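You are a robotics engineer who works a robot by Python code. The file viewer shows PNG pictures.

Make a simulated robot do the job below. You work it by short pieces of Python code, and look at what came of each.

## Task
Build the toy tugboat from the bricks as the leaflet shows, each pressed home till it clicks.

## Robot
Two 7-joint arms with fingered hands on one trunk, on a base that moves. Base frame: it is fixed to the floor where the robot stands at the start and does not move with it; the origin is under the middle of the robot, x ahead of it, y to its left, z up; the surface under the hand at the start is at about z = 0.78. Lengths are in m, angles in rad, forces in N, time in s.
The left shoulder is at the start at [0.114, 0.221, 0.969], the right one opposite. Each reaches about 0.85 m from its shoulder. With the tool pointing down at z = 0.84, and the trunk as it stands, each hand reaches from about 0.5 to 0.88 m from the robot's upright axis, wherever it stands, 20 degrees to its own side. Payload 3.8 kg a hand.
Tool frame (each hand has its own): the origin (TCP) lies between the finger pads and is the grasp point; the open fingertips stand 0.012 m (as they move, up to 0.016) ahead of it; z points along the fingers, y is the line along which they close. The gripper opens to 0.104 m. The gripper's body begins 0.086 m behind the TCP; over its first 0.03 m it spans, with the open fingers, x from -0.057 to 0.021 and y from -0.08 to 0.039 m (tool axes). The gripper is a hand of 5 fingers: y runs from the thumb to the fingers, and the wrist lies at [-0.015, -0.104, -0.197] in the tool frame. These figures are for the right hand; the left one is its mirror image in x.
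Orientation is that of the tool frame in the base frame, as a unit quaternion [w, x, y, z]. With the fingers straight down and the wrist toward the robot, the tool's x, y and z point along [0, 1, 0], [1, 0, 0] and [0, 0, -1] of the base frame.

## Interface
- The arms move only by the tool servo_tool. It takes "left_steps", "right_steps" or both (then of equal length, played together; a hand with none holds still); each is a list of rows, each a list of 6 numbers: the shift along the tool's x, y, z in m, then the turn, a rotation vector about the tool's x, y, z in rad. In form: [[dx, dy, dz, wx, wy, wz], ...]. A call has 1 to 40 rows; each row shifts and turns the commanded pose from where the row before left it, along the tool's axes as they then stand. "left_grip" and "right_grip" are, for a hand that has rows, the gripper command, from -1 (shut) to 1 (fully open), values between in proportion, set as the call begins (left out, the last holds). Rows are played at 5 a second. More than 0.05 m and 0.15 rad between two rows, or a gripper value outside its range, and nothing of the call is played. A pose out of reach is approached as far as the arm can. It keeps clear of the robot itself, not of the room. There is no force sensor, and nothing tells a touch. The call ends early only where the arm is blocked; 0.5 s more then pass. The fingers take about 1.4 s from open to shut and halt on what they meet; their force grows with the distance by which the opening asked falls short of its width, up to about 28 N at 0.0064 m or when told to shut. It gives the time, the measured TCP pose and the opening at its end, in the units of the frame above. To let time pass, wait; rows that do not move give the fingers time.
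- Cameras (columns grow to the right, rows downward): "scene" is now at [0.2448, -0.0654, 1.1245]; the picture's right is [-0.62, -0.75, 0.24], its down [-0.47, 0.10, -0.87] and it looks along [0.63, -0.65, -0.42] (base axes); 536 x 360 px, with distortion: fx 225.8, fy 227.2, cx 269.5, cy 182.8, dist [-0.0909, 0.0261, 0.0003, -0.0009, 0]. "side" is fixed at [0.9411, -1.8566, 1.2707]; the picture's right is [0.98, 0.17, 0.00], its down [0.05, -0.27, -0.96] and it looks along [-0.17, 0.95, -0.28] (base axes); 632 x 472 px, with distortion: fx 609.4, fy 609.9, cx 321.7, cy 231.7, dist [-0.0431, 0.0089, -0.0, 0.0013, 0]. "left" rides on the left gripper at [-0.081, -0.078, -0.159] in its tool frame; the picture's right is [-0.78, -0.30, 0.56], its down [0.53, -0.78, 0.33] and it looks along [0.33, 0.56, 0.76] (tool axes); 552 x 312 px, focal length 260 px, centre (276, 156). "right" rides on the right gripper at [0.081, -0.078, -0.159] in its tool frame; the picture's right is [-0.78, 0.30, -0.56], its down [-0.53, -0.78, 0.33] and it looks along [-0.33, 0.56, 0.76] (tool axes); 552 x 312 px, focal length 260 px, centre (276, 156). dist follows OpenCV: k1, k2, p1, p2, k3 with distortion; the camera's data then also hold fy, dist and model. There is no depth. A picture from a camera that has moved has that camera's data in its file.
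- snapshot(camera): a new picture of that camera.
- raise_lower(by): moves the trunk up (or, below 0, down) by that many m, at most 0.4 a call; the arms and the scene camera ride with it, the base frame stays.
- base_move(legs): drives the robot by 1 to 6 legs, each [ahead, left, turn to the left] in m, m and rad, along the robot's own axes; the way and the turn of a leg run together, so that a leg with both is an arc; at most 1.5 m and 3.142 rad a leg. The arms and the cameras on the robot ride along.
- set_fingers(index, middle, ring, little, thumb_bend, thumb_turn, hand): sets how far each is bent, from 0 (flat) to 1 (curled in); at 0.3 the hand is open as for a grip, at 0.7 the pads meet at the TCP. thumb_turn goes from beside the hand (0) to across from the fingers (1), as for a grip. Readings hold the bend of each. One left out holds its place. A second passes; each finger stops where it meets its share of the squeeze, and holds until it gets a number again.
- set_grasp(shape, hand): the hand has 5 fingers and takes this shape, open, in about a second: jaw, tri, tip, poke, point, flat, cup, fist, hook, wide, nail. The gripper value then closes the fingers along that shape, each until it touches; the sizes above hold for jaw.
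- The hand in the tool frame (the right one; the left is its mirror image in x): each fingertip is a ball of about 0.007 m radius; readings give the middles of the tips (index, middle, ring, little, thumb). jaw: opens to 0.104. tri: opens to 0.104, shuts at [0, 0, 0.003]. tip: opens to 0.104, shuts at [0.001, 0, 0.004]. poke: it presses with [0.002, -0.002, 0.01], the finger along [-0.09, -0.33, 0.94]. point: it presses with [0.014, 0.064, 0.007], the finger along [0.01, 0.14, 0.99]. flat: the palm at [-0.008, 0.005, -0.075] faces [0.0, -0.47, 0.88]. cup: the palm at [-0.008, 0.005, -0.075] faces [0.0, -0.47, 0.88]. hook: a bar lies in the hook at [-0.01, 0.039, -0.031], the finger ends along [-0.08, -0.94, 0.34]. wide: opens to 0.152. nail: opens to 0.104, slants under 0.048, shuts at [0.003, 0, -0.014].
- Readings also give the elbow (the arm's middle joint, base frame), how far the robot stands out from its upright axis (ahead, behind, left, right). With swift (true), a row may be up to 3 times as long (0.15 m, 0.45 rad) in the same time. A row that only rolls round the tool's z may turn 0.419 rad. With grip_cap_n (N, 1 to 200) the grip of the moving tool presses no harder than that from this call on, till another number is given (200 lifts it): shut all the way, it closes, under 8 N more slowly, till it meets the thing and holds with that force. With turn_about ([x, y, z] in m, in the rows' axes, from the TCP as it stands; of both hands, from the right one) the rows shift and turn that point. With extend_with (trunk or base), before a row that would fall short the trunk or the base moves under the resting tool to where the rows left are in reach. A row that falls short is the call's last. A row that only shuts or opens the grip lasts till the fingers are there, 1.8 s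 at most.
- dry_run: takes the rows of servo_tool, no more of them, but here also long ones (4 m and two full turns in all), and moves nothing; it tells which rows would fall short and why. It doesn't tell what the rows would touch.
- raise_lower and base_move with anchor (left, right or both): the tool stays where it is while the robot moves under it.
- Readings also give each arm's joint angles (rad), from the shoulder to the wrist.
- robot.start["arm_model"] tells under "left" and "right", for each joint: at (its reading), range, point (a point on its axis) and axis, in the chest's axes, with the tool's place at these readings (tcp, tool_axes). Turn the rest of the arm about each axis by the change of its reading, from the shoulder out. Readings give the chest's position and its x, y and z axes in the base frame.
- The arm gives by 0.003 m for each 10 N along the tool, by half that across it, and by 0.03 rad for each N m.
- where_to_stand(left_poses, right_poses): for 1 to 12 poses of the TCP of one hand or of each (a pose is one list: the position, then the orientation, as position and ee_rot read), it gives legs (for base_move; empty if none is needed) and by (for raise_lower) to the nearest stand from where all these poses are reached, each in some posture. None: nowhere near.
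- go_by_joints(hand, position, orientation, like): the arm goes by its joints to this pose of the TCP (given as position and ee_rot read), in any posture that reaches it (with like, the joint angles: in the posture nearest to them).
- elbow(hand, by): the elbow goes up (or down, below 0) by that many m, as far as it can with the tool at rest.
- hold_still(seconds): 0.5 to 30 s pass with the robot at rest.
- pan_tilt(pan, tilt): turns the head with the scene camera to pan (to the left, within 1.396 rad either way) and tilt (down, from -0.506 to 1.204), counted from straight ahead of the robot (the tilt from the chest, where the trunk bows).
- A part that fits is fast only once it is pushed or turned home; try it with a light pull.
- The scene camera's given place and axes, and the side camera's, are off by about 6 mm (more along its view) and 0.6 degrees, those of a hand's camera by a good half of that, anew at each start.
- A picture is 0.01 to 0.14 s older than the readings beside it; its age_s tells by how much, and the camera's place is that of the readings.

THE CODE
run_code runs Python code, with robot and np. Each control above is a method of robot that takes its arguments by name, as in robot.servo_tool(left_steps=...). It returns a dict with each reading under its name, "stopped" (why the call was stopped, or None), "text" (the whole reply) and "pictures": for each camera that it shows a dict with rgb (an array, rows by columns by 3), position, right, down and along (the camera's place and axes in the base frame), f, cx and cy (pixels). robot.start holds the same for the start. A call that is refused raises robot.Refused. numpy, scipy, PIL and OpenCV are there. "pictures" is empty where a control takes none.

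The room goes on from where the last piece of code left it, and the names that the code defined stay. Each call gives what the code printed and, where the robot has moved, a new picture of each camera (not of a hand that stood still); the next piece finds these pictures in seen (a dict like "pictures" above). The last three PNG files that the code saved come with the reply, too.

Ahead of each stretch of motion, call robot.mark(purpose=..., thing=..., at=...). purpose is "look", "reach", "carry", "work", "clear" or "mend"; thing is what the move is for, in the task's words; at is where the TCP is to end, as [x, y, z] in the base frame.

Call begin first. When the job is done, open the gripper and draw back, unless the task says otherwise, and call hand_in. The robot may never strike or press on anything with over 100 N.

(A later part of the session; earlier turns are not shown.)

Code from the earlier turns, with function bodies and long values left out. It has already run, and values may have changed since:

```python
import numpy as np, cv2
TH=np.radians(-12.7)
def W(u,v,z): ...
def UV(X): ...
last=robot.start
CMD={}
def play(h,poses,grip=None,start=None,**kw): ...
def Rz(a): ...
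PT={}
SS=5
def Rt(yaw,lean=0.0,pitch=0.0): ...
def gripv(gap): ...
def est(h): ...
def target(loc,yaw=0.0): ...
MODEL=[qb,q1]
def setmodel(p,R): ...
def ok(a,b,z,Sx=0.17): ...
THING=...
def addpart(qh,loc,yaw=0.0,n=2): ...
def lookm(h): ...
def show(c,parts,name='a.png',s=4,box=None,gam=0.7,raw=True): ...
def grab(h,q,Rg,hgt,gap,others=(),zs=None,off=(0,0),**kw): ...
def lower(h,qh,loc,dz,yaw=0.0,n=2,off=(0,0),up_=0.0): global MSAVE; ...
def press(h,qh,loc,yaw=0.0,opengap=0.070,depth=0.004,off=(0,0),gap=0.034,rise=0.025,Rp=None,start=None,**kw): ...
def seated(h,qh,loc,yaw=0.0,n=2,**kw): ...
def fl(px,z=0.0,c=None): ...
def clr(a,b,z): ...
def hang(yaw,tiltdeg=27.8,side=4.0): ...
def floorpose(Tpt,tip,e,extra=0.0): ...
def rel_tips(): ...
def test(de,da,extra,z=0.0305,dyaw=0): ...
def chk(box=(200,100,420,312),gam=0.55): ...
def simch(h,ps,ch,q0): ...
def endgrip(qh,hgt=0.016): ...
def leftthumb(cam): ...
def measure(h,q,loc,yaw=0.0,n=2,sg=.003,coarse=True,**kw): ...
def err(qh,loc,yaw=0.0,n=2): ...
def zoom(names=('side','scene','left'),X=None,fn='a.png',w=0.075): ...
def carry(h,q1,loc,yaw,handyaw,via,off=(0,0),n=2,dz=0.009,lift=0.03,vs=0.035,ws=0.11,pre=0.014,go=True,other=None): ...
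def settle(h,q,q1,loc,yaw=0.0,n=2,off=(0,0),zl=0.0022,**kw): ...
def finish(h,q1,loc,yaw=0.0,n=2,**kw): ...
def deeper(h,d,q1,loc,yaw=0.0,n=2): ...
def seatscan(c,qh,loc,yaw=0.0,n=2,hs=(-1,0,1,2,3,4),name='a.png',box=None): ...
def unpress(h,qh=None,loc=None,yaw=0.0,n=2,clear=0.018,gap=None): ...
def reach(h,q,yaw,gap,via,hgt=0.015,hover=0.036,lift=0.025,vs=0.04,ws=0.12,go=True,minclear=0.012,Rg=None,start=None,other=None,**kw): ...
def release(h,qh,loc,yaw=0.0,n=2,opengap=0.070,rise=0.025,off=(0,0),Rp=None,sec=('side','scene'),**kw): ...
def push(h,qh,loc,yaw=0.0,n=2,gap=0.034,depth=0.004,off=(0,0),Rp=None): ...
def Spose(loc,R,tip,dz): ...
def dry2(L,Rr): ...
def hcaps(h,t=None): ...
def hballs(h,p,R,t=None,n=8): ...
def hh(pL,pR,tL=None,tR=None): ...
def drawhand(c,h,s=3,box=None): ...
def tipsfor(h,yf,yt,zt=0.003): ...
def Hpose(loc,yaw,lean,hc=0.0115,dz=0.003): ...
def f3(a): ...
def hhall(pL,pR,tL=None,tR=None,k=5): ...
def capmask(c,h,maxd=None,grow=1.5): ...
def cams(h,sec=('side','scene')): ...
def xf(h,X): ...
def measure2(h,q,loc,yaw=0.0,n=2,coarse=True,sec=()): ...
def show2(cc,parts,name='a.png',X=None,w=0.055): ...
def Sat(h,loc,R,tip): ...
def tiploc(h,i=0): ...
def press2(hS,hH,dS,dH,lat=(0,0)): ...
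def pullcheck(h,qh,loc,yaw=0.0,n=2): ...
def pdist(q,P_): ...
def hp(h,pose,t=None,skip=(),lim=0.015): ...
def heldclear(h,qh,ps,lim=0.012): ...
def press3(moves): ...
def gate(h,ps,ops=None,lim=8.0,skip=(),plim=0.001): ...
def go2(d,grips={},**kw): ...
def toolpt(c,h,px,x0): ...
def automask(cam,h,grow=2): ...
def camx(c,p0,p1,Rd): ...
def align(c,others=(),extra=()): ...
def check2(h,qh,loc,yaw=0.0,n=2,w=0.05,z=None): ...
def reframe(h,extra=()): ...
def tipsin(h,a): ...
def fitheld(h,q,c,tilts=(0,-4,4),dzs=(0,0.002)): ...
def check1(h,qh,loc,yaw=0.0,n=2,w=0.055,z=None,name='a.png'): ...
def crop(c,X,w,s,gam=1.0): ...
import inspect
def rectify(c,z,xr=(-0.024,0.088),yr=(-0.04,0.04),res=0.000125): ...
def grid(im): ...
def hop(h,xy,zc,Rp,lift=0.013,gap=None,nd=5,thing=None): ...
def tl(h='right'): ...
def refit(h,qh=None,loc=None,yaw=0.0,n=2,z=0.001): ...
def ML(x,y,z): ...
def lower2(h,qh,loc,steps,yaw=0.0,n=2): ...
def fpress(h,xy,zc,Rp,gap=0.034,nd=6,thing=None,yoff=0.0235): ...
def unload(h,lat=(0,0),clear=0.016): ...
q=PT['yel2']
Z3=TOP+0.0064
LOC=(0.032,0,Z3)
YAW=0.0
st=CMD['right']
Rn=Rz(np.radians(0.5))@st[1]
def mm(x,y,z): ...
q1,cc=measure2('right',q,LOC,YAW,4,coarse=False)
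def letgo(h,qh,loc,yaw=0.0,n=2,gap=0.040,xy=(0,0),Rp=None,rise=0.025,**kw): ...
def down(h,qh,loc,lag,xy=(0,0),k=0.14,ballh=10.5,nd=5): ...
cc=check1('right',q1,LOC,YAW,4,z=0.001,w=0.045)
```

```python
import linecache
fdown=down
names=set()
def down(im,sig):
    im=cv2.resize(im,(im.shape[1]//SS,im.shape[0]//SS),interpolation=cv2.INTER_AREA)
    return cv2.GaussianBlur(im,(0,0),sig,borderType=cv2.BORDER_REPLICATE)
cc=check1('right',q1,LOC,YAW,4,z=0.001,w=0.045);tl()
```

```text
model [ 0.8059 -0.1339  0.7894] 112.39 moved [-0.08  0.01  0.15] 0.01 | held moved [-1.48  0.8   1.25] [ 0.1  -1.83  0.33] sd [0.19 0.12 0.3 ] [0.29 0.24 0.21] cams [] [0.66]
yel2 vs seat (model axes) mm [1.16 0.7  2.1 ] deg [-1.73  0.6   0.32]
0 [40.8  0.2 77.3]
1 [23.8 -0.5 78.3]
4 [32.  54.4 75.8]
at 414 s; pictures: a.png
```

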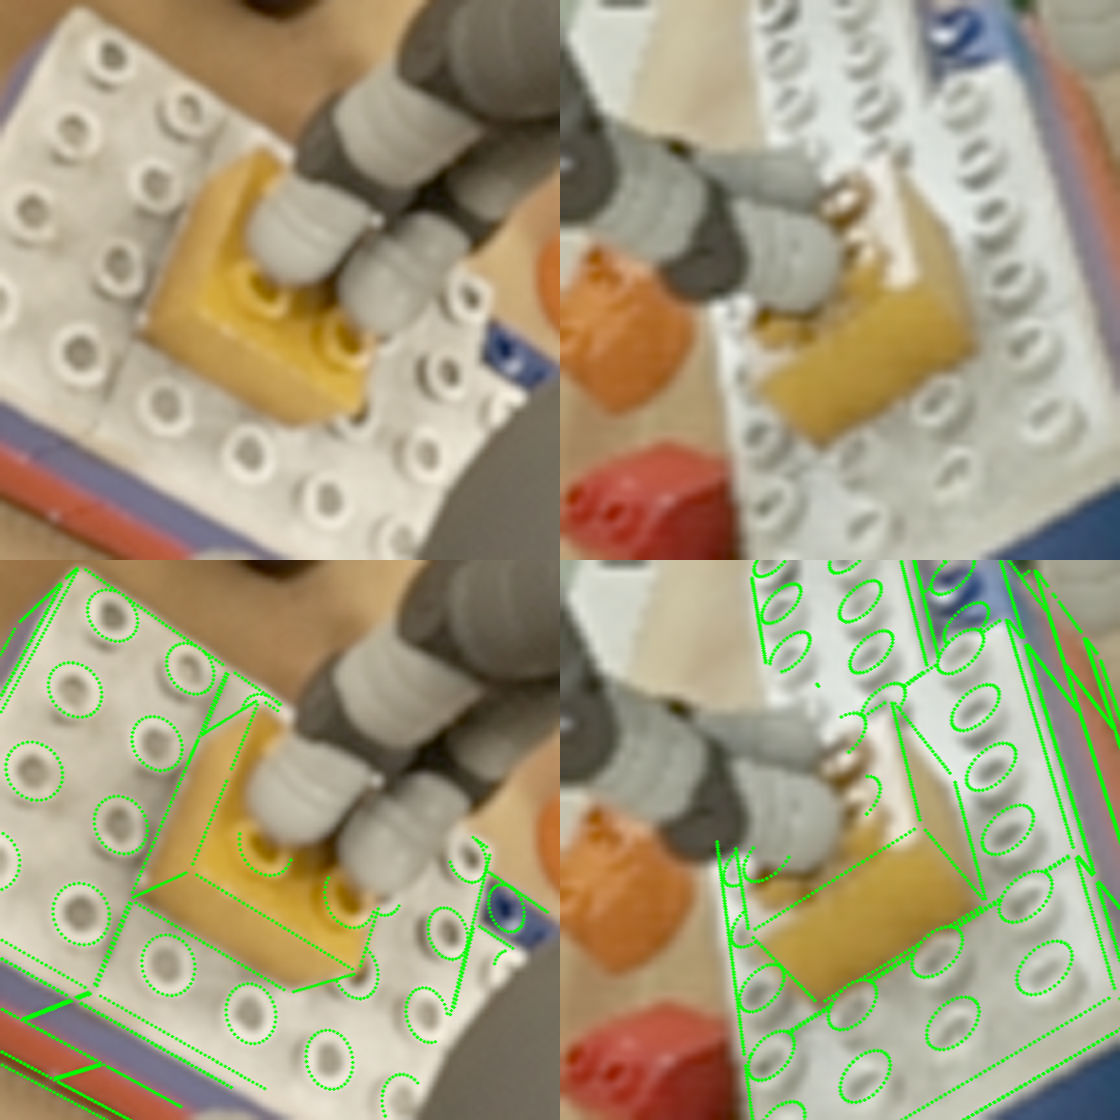

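```python
c=lookm('right');seatscan(c,q1,LOC,YAW,4)
press3({'right':[(0,-0.3,-2.5),(0,-0.6,-4.5),(0,-0.6,-4.5)]});tl()
c=lookm('right');seatscan(c,q1,LOC,YAW,4)
```

```text
seat scan [(-1, 0.639), (0, 0.633), (1, 0.639), (2, 0.651), (3, 0.658), (4, 0.664)]
right [ 0.7686 -0.1124  0.8696] lag [ 1.5  0.2 12.4] deg [ 0.31 -1.84  0.04] [[9.2, 26.5, 3.5], [-9.0, 26.0, 2.6], [-0.6, -28.9, 3.7]]
t 414.8
0 [43.5 -0.3 77.4]
1 [25.3  0.2 78.4]
4 [33.4 55.  75.5]
seat scan [(-1, 0.668), (0, 0.66), (1, 0.668), (2, 0.68), (3, 0.687), (4, 0.695)]
at 415 s; pictures: scene, side, a.png
```

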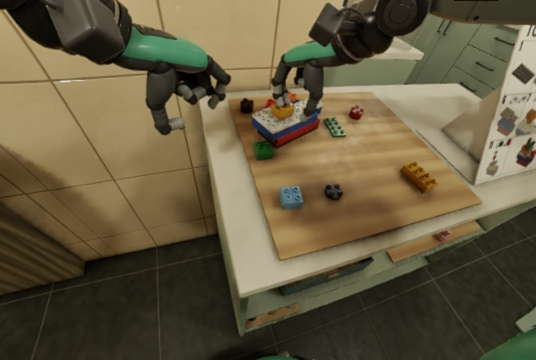

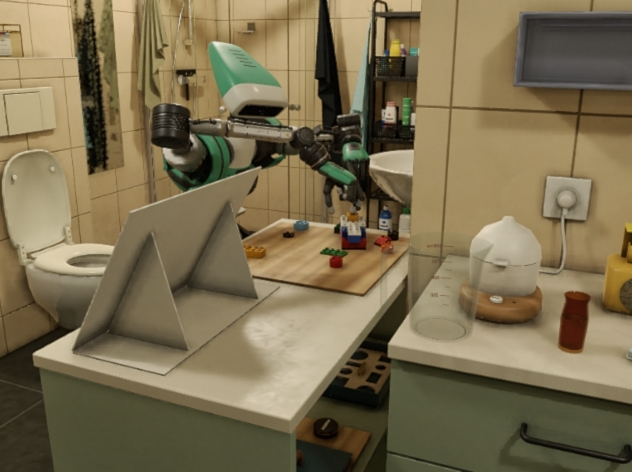

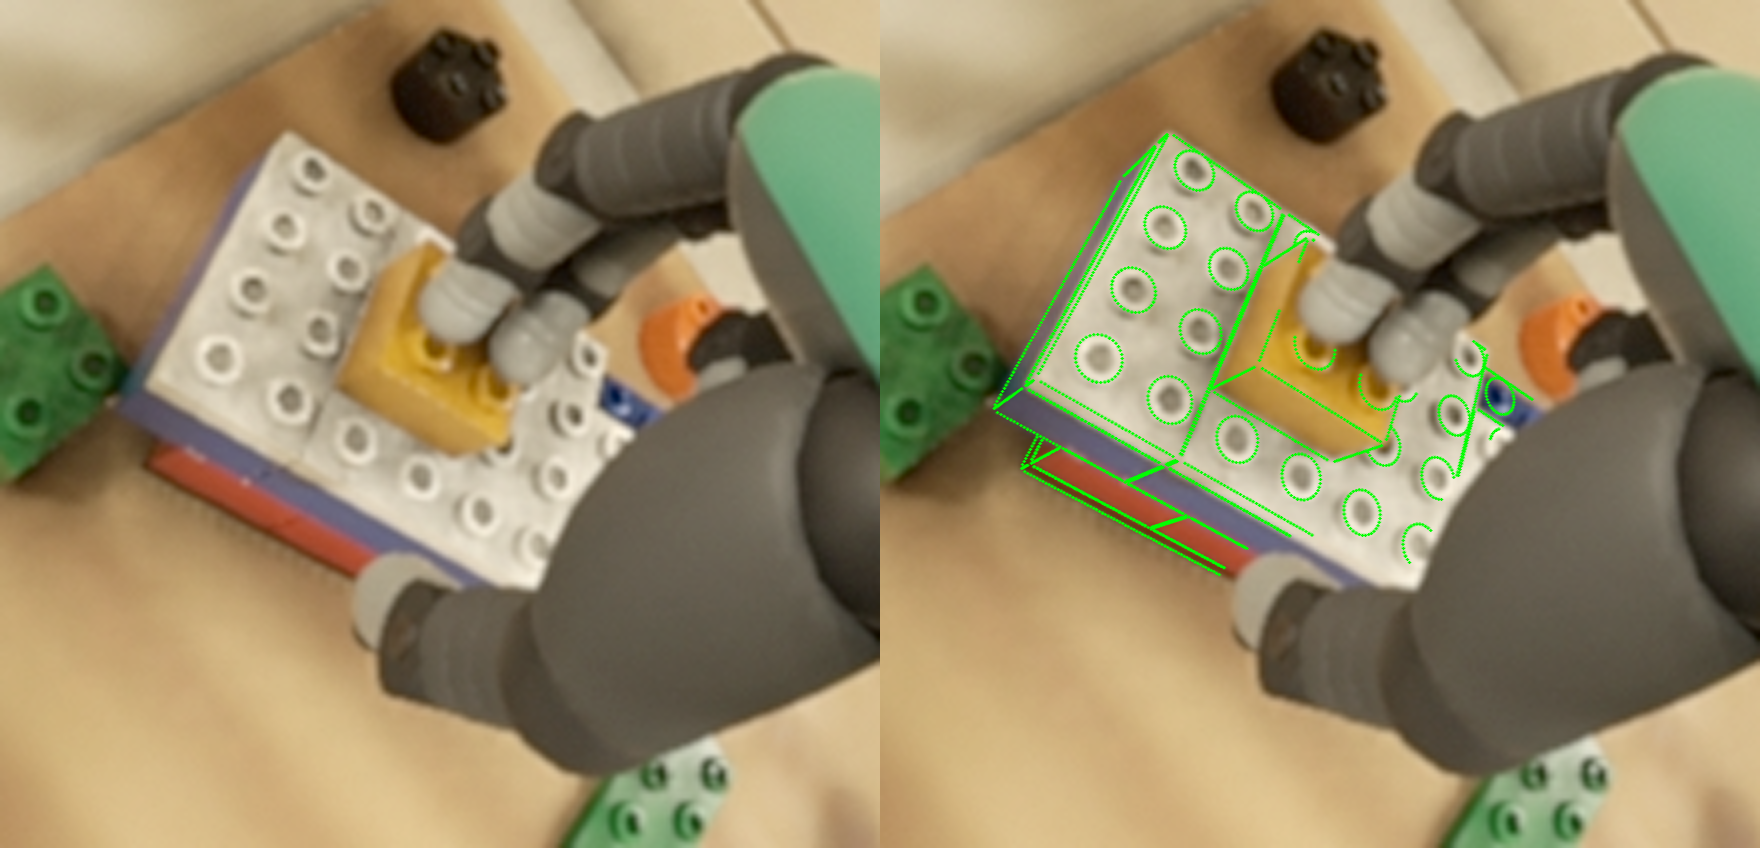

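```python
def unload(h,lat=(0,0),clear=0.016):
    st=CMD[h];z1=est(h)[0][2];o=MODEL[0].R@[lat[0]*1e-3,lat[1]*1e-3,0];p0=st[0]
    robot.mark(purpose='clear',thing='tugboat',at=[float(p0[0]),float(p0[1]),float(z1+clear)])
    play(h,[(np.r_[(p0+o*f)[:2],z],st[1]) for z,f in ((p0[2]+0.65*(z1-p0[2]),0.6),(z1-0.0005,1),(z1+0.002,1),(z1+0.006,1),(z1+clear,1))],start=st)
unload('right',(0,2.2),clear=0.018)
c=refit('right',q1,LOC,YAW,4,z=0);seatscan(c,q1,LOC,YAW,4);addpart(q1,LOC,YAW,4);setmodel(np.r_[MODEL[0].p[:2],0.7885],Rz(MODEL[0].yaw))
q=PT['yel4'];print(UV(q.p),np.degrees(q.yaw-TH));Rg=Rt(np.degrees(q.yaw-TH))
via=[(W(0.70,-0.225,0.885),Rt(15)),(W(0.64,-0.315,0.866),Rg)]
reach('right',q,0,0.078,via,Rg=Rg,lift=0,go=False)
```

```text
right at [ 0.7674 -0.1132  0.8892] err mm [-0.   1.4  1.6] deg [-0.06 -0.36  0.08] gap 0.0422 t 416.3
base uv [ 0.8093 -0.1304  0.7885] yaw 110.80 | moved mm [3.36 3.51 0.  ] deg [ 0.    0.   -1.59] | sd [0.02 0.02 0.03] cost [0.71]
seat scan [(-1, 0.644), (0, 0.635), (1, 0.651), (2, 0.661), (3, 0.663), (4, 0.671)]
[ 0.6144 -0.3401  0.787 ] 7.603755138916949
rows 9 ikerr 0.0001 clear [0.085 0.093] elbow [ 0.251 -0.355  0.8  ] minz 0.8 [-0.03  0.82  0.92  2.26  1.23 -1.61 -0.06]
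at 416 s; pictures: scene, right, side, a.png
```

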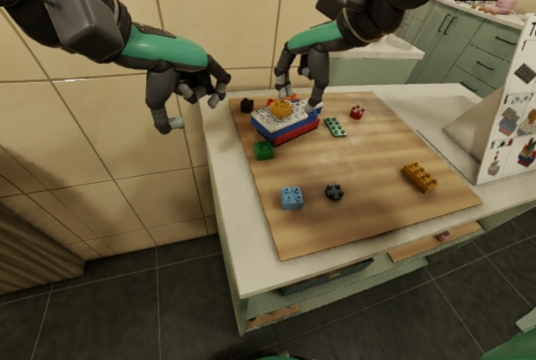

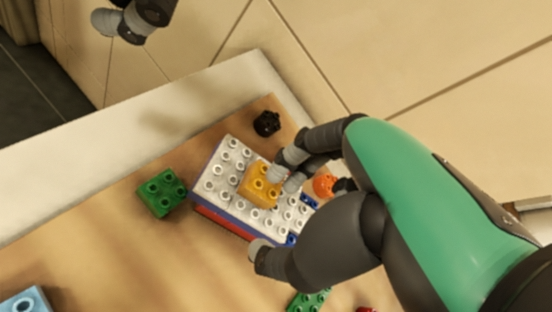

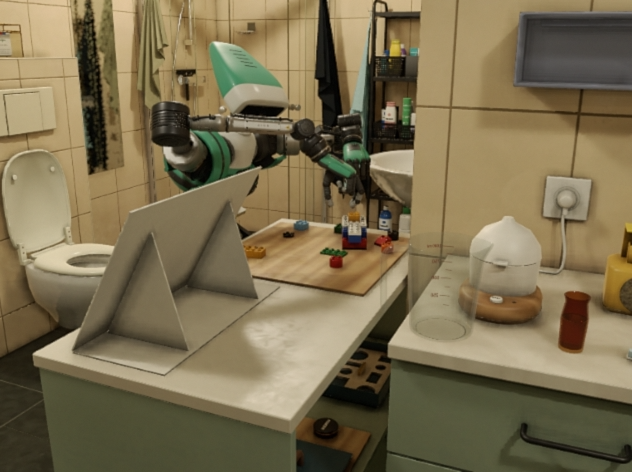

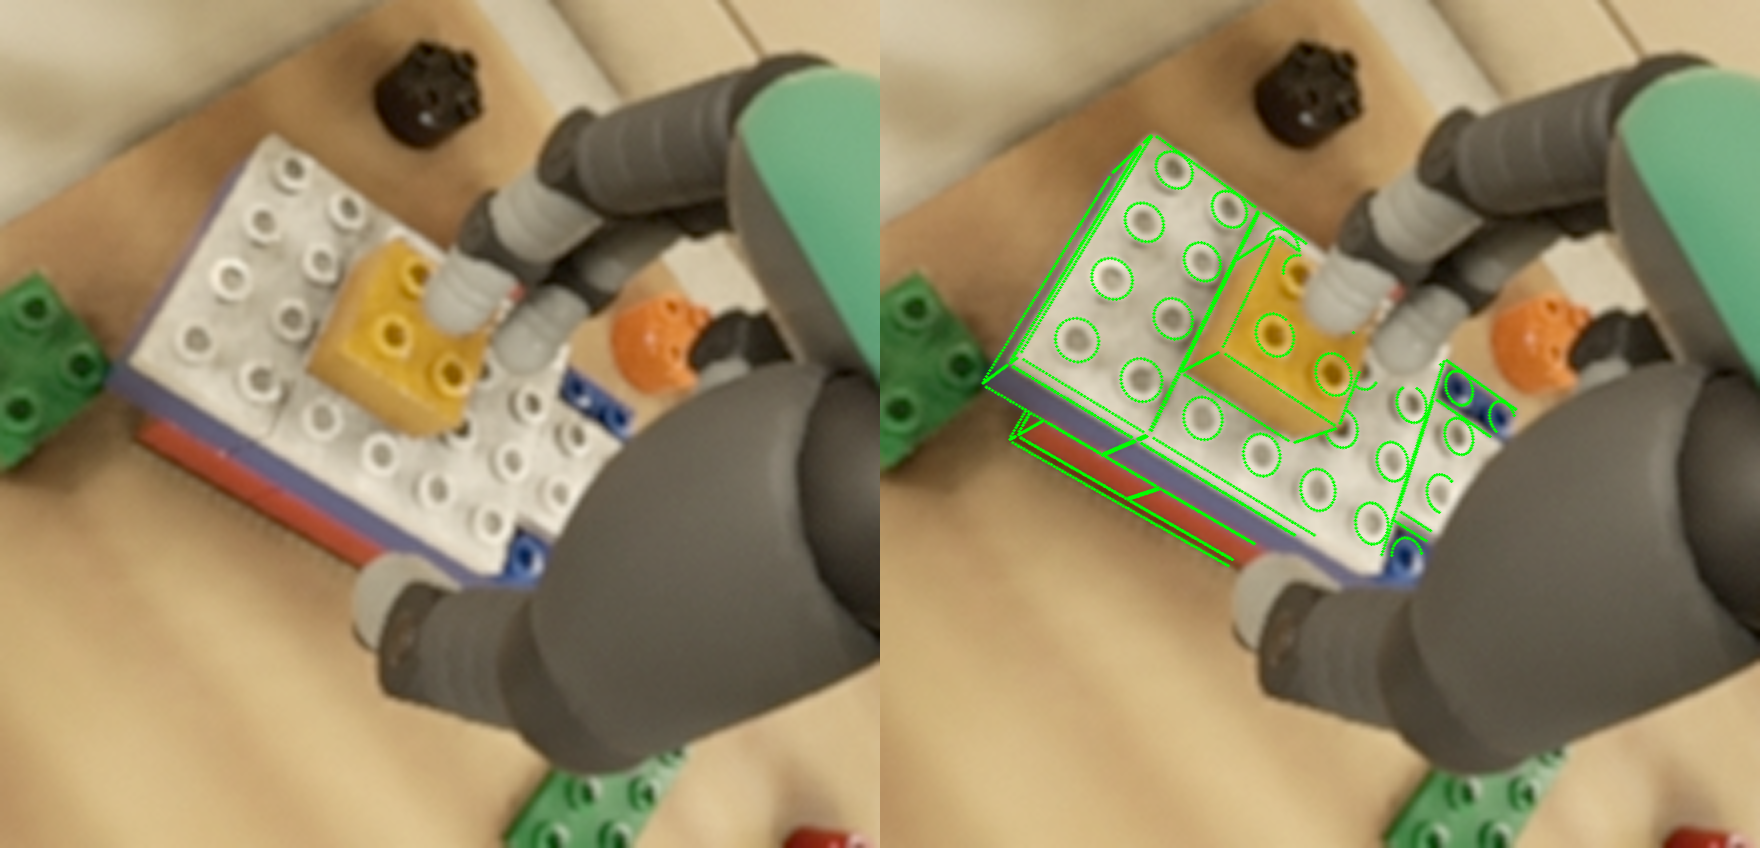

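```python
c=reach('right',q,0,0.078,via,Rg=Rg,lift=0)
```

```text
rows 9 ikerr 0.0001 clear [0.085 0.093] elbow [ 0.251 -0.355  0.8  ] minz 0.8 [-0.03  0.82  0.92  2.26  1.23 -1.61 -0.06]
right [ 0.6187 -0.3397  0.838 ] t 418.6 elbow [ 0.2597 -0.38    0.8312] tri [0.4, 0.4, 0.95, 0.96, 0.4, 0.99]
yel4 uv [ 0.6153 -0.3415  0.787 ] yaw 7.89 | moved mm [ 0.89 -1.45  0.  ] deg [0.   0.   0.28] | sd [0.01 0.01 0.03] cost [0.38]
at 419 s; pictures: scene, right, side, a.png
```

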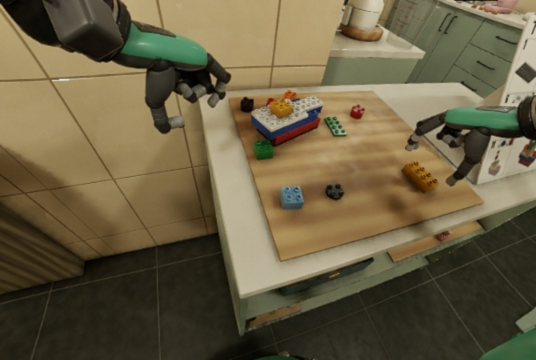

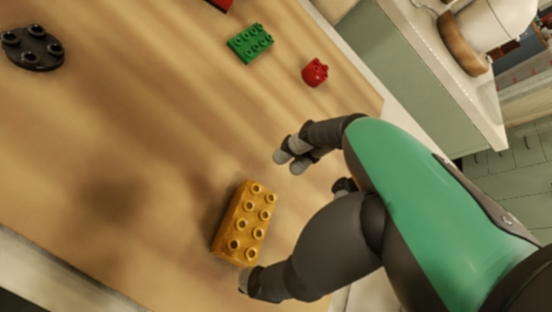

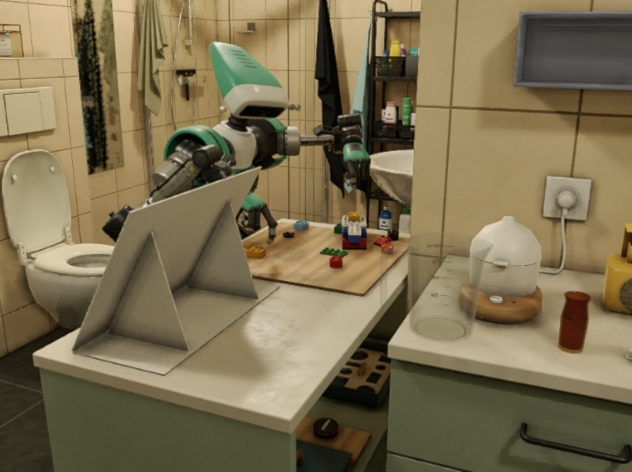

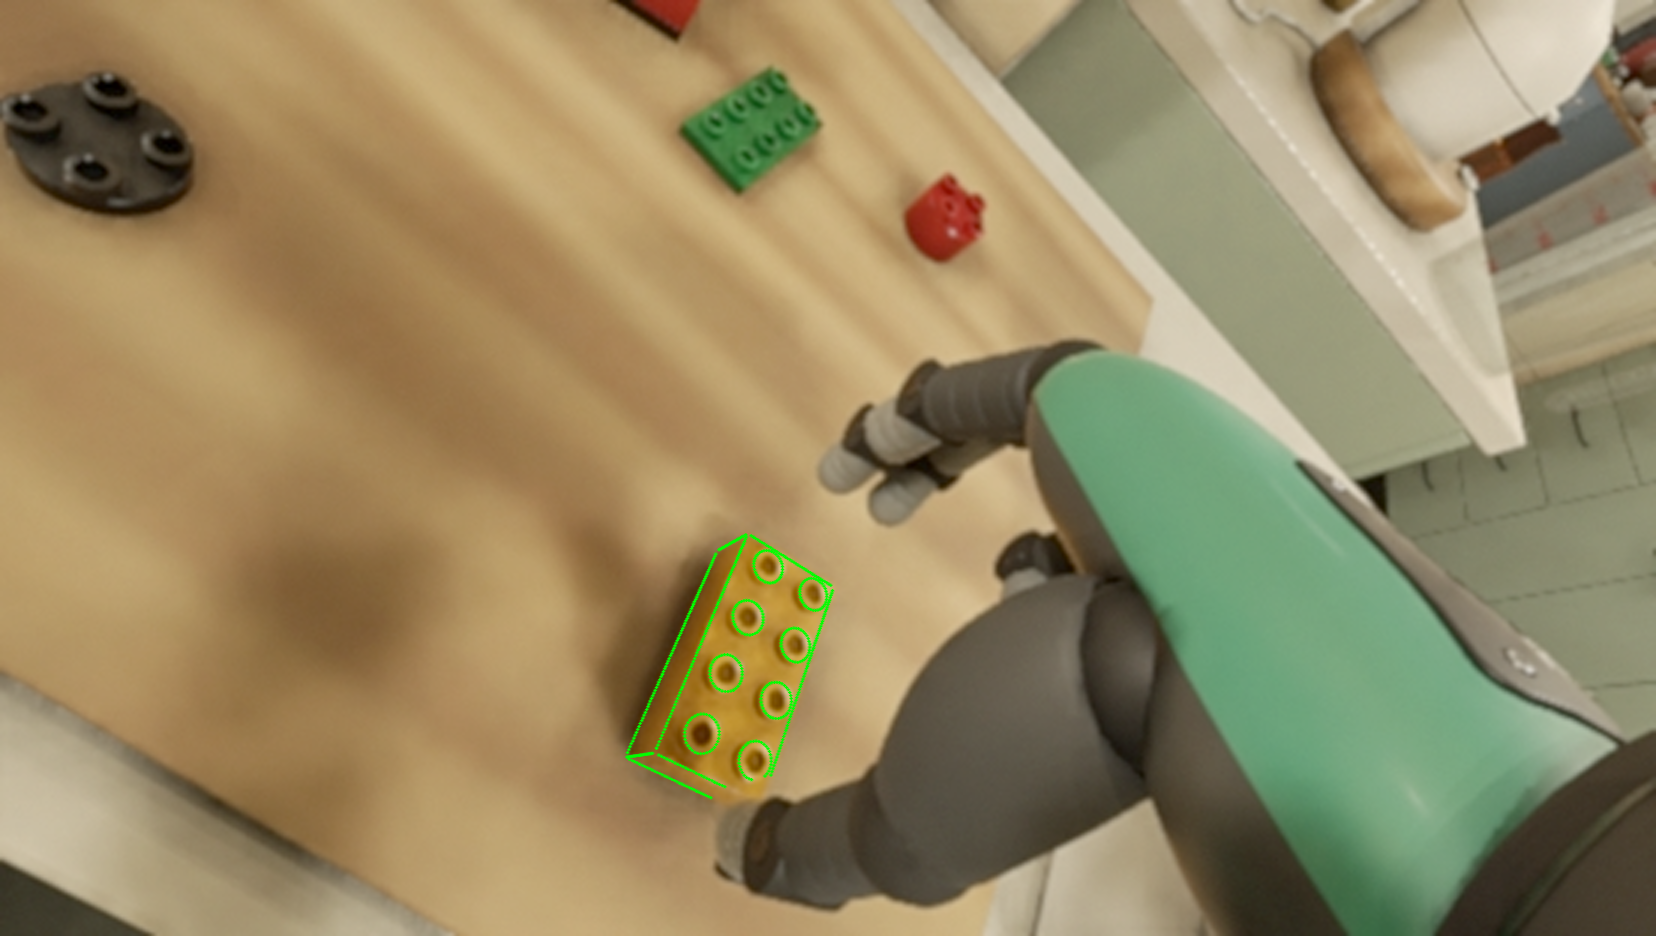

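```python
Rg=Rt(np.degrees(q.yaw-TH))
q1,c=grab('right',q,Rg,0.015,0.055);show(c,[q1],'b.png')
LOC=(0.0,0,Z3);YAW=np.pi/2;my=np.degrees(MODEL[0].yaw-TH);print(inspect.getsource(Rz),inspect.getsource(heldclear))
```

```text
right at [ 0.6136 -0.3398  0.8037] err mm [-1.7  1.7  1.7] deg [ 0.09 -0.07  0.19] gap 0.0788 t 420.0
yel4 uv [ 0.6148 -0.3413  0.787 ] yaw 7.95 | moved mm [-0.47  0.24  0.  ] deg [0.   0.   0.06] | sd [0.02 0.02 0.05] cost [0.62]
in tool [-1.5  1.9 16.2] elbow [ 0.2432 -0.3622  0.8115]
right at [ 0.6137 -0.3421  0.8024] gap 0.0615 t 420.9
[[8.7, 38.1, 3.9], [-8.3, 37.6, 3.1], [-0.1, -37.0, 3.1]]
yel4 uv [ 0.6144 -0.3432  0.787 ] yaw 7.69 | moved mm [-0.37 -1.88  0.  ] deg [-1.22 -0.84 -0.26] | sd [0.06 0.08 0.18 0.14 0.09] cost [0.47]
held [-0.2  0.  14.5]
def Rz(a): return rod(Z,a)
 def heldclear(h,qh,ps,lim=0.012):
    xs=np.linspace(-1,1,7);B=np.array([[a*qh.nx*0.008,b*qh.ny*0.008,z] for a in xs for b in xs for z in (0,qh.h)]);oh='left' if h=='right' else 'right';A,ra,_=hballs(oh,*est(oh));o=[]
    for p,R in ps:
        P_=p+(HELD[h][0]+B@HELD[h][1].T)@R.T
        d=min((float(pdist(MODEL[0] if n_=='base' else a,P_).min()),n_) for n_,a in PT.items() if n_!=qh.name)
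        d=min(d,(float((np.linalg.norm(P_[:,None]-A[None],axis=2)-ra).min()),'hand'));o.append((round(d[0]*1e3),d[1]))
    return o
at 421 s; pictures: scene, right, side, b.png
```

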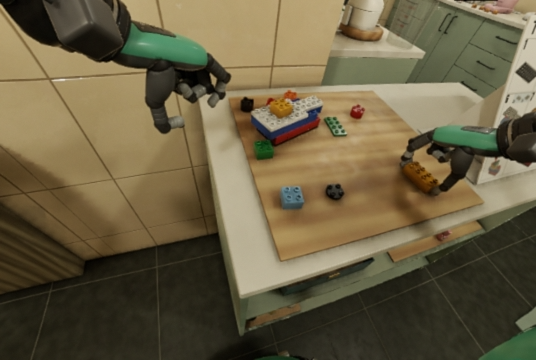

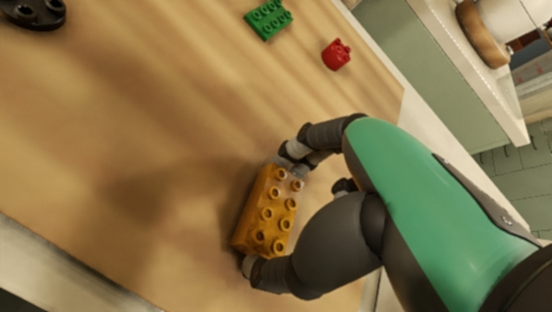

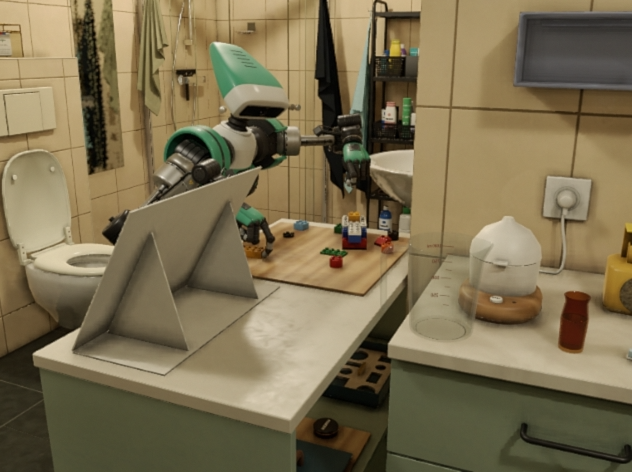

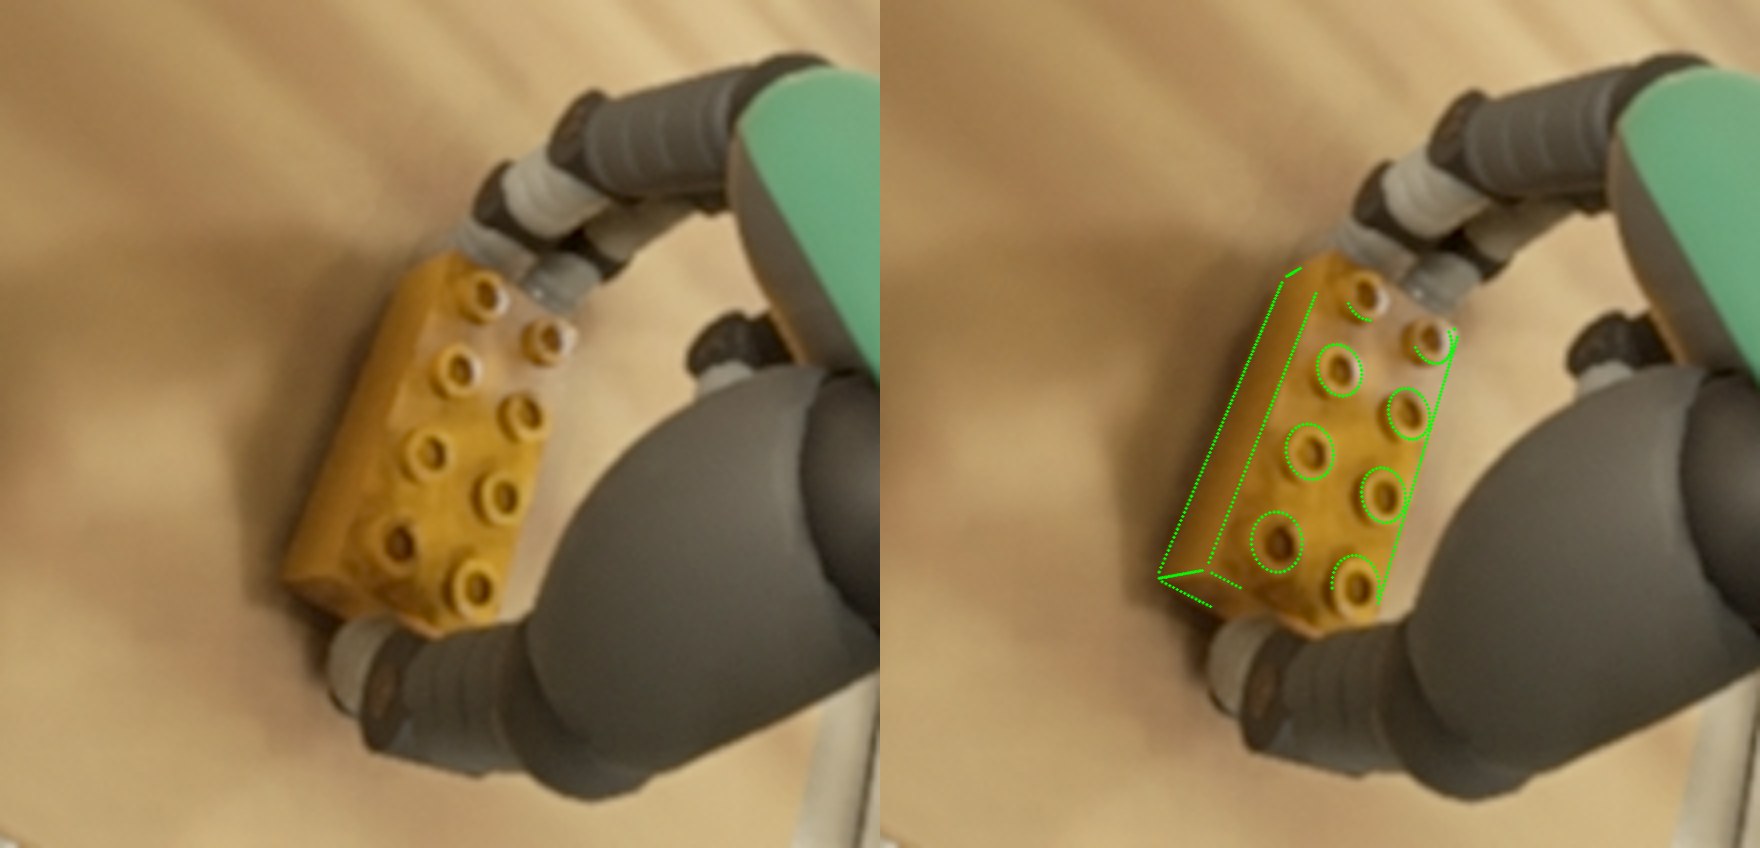

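```python
via=[(W(0.70,-0.265,0.868),Rt(13)),(W(0.785,-0.175,0.884),Rt(my-90))]
ps=carry('right',q1,LOC,YAW,my-90,via,off=(-0.004,0),dz=0.010,go=False);gate('right',ps,skip=('yel4',));print(heldclear('right',q1,ps))
carry('right',q1,LOC,YAW,my-90,via,off=(-0.004,0),dz=0.010)
q1,cc=measure2('right',q,LOC,YAW,2);show2(cc,MODEL+[q1])
```

```text
rows 14 ikerr 0.0002 clear [0.084 0.091] elbow [ 0.439 -0.347  1.118] minz 0.818 [-0.26  2.23  0.64  1.82  1.9  -0.74  0.31]
hands min 108.2 hits []
[(137, 'gplate'), (136, 'gplate'), (115, 'gplate'), (85, 'gplate'), (66, 'gplate'), (62, 'gplate'), (38, 'blueD'), (28, 'whiteB'), (25, 'white4'), (17, 'yel2'), (10, 'yel2'), (7, 'yel2'), (5, 'yel2'), (4, 'yel2')]
rows 14 ikerr 0.0002 clear [0.084 0.091] elbow [ 0.439 -0.347  1.118] minz 0.818 [-0.26  2.23  0.64  1.82  1.9  -0.74  0.31]
right [ 0.8116 -0.133   0.8656] t 425.1 [[9.4, 36.9, 3.9], [-8.5, 37.4, 5.0], [0.0, -36.3, 4.0]] elbow [ 0.4428 -0.3493  1.1157]
model [ 0.8095 -0.1306  0.7883] 110.74 moved [ 0.1  -0.09 -0.24] 0.13 | held moved [-0.91  1.05  2.84] [0.41 1.41 0.16] sd [0.08 0.05 0.11] [0.12 0.12 0.07] cams [] [0.61]
align left [ 2.6  1.3 -2.9] [ 0.12 -0.11  0.07] 0.75
model [ 0.8095 -0.1306  0.7883] 110.74 moved [-0.   -0.    0.01] -0.0 | held moved [ 0.28 -0.08 -0.34] [ 0.16 -0.23  0.11] sd [0.05 0.04 0.07] [0.1  0.1  0.06] cams [0.1 0. ] [0.61, 0.77]
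yel4 vs seat (model axes) mm [-2.37 -0.42 11.9 ] deg [ 1.05 -1.1   0.  ]
held [ 1.2 -0.4 12. ]
at 425 s; pictures: scene, right, side, a.png
```

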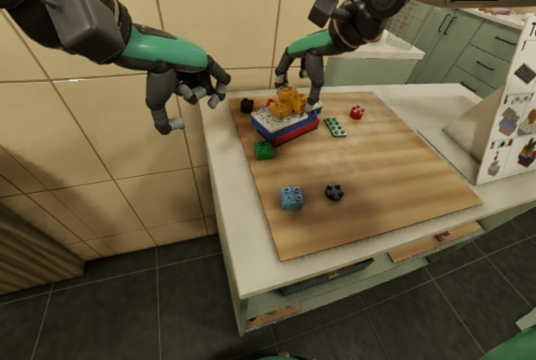

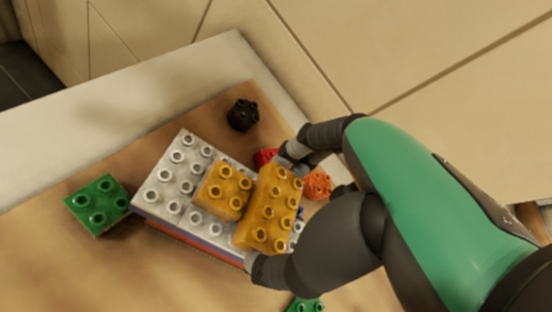

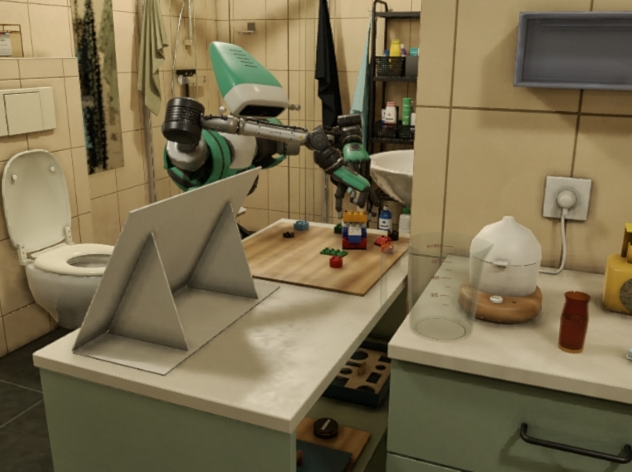

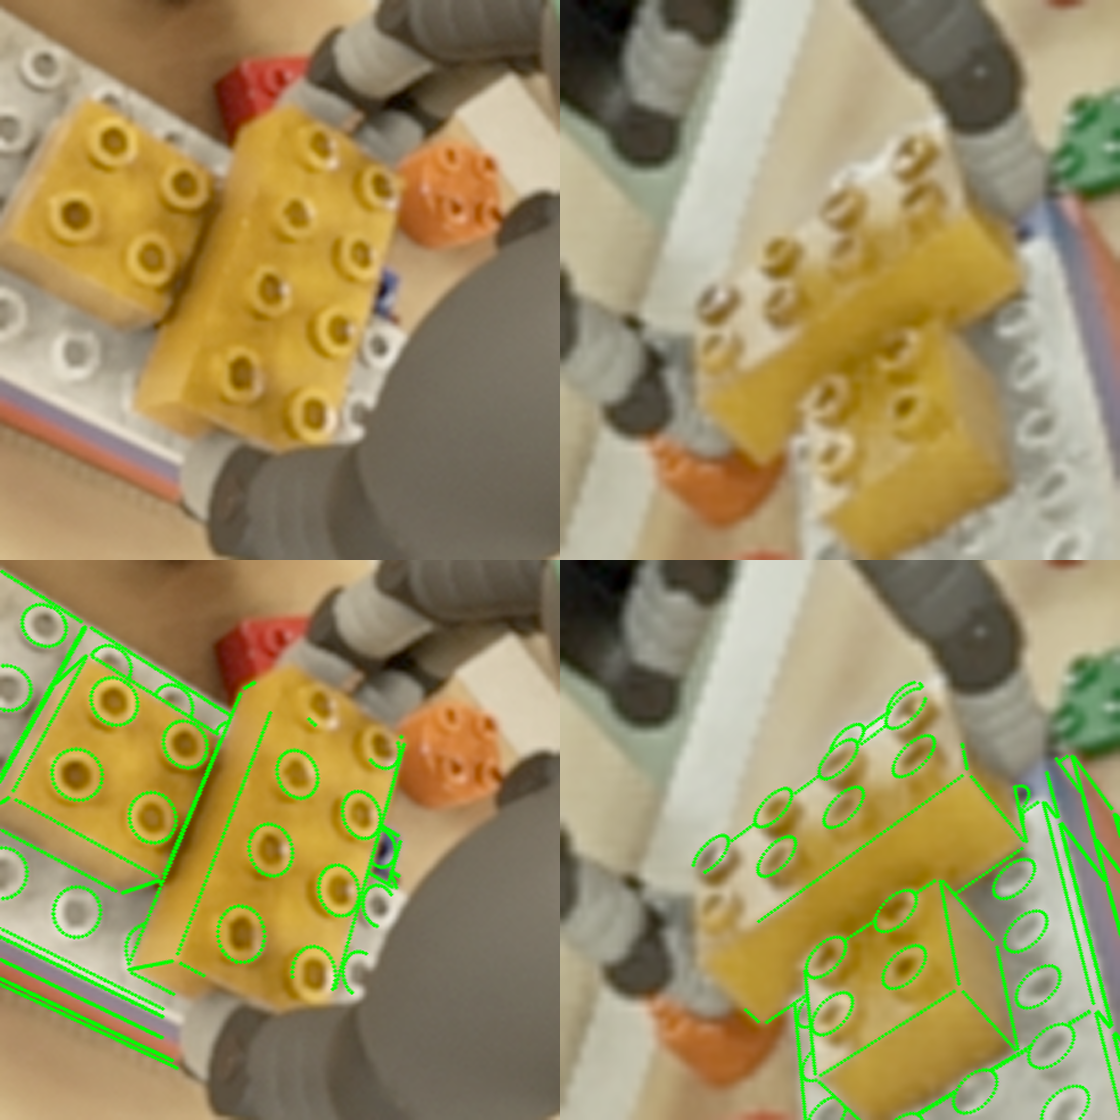

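```python
lower2('right',q1,LOC,[(-1.2,0,9.5),(-0.3,0,6.3),(-0.1,0,4.0),(-0.1,0,2.4),(-0.1,0,2.2)],YAW)
q1,cc=measure2('right',q,LOC,YAW,2,coarse=False);show2(cc,MODEL+[q1])
```

```text
right at [ 0.811  -0.1297  0.8582] err mm [0.7 2.1 4.5] deg [-0.26 -0.17  0.15] gap 0.0579 t 426.2
model [ 0.8073 -0.1305  0.7886] 110.83 moved [-2.21  0.11  0.31] 0.09 | held moved [0.07 0.04 0.17] [-0.32 -0.28  0.3 ] sd [0.09 0.07 0.13] [0.12 0.12 0.07] cams [] [0.62]
align left [ 4.7  1.2 -3. ] [ 0.14 -0.16 -0.06] 0.8
model [ 0.8073 -0.1305  0.7884] 110.82 moved [ 0.04  0.   -0.22] -0.0 | held moved [-0.03  0.01  0.03] [ 0.03  0.02 -0.01] sd [0.05 0.04 0.07] [0.11 0.09 0.06] cams [-0.4  0.3] [0.62, 0.81]
yel4 vs seat (model axes) mm [ 0.31 -0.51  5.18] deg [0.09 0.66 0.24]
held [ 1.2 -0.3 11.8]
at 426 s; pictures: scene, right, side, a.png
```

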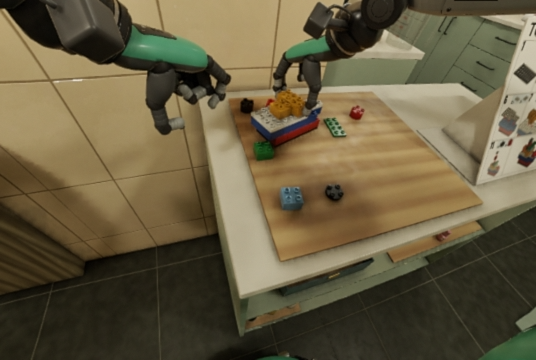

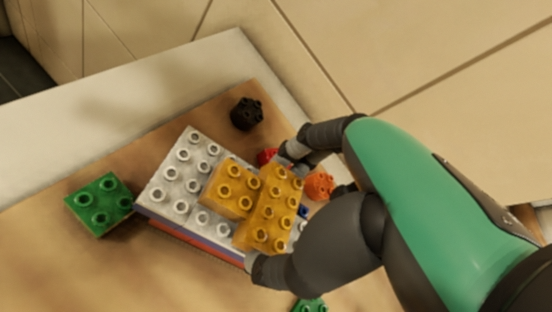

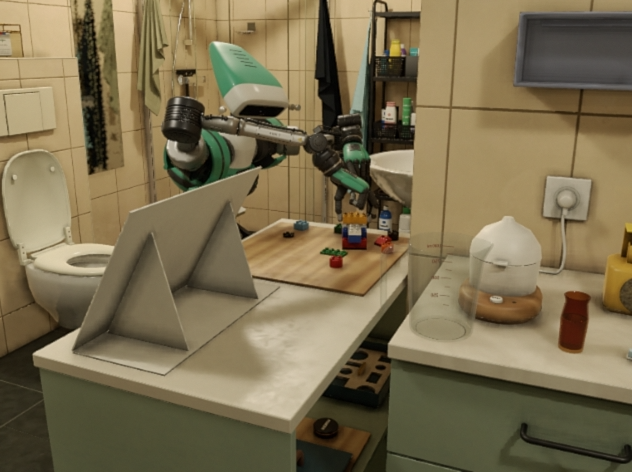

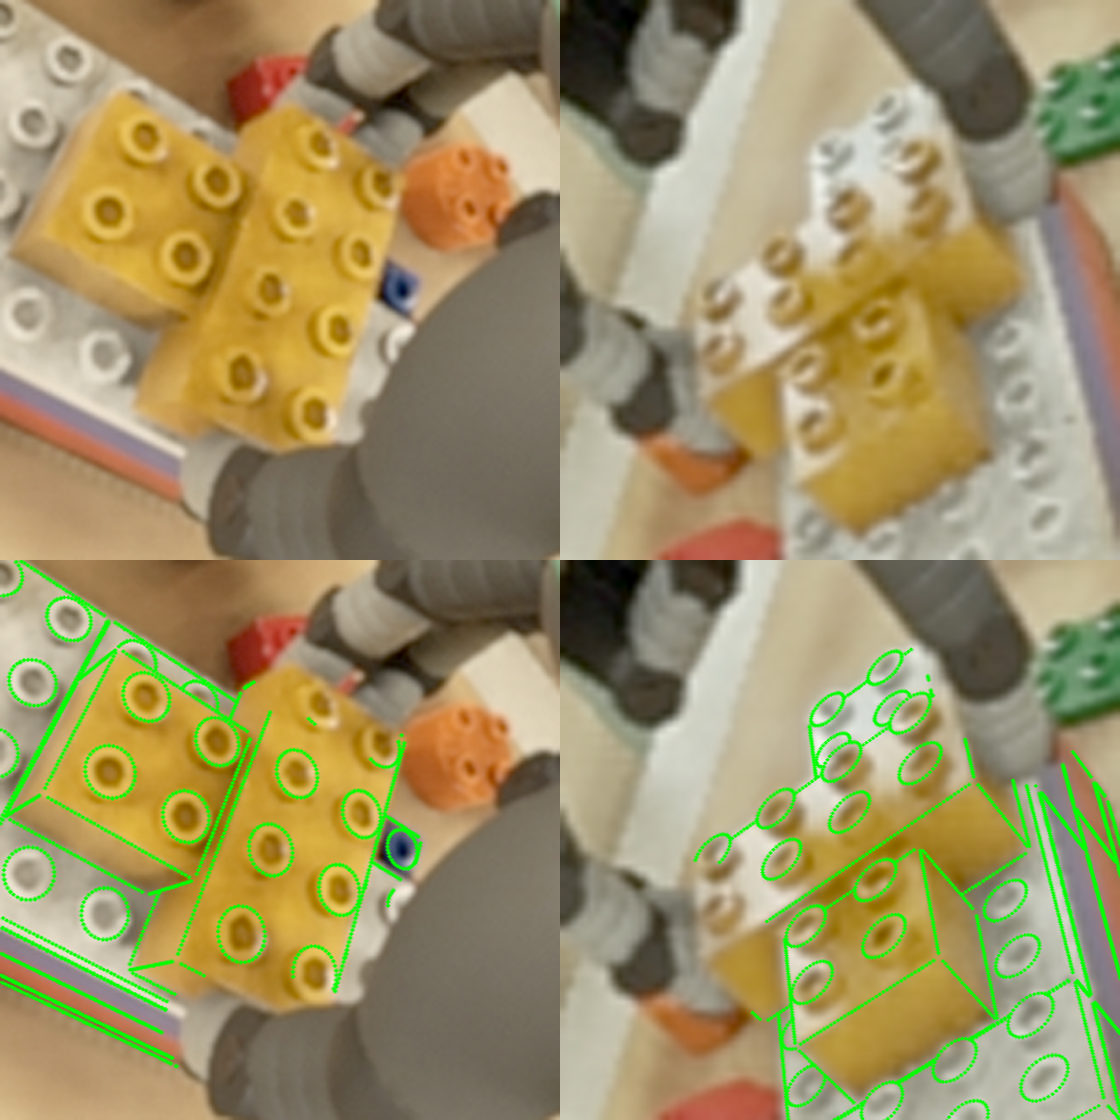

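```python
press3({'right':[(0,0.3,1.5),(0,1.0,1.5),(0,1.2,0.3),(0,1.1,-0.3)]})
q1,cc=measure2('right',q,LOC,YAW,2,coarse=False);show2(cc,MODEL+[q1])
```

```text
right [ 0.8093 -0.1303  0.8557] lag [ 1.6 -0.7  2.4] deg [-0.2  -0.08  0.1 ] [[9.4, 36.9, 3.9], [-9.4, 37.3, 4.4], [1.4, -36.0, 2.8]]
t 427.1
model [ 0.8078 -0.1295  0.7896] 109.92 moved [0.43 1.03 1.2 ] -0.9 | held moved [-0.58  0.11  0.5 ] [-0.53  0.16 -1.19] sd [0.11 0.09 0.15] [0.16 0.15 0.08] cams [] [0.7]
align left [ 4.9  0.  -4.3] [ 0.09 -0.01  0.17] 0.9
model [ 0.8088 -0.1292  0.7885] 110.23 moved [ 1.01  0.21 -1.07] 0.31 | held moved [ 0.05  0.03 -0.02] [ 0.2  -0.11  0.02] sd [0.05 0.05 0.07] [0.11 0.1  0.07] cams [-2.6 -0.5] [0.59, 0.92]
yel4 vs seat (model axes) mm [0.21 0.65 4.74] deg [ 0.02  0.87 -0.28]
held [ 1.4 -0.8 11.3]
at 427 s; pictures: scene, side, a.png
```

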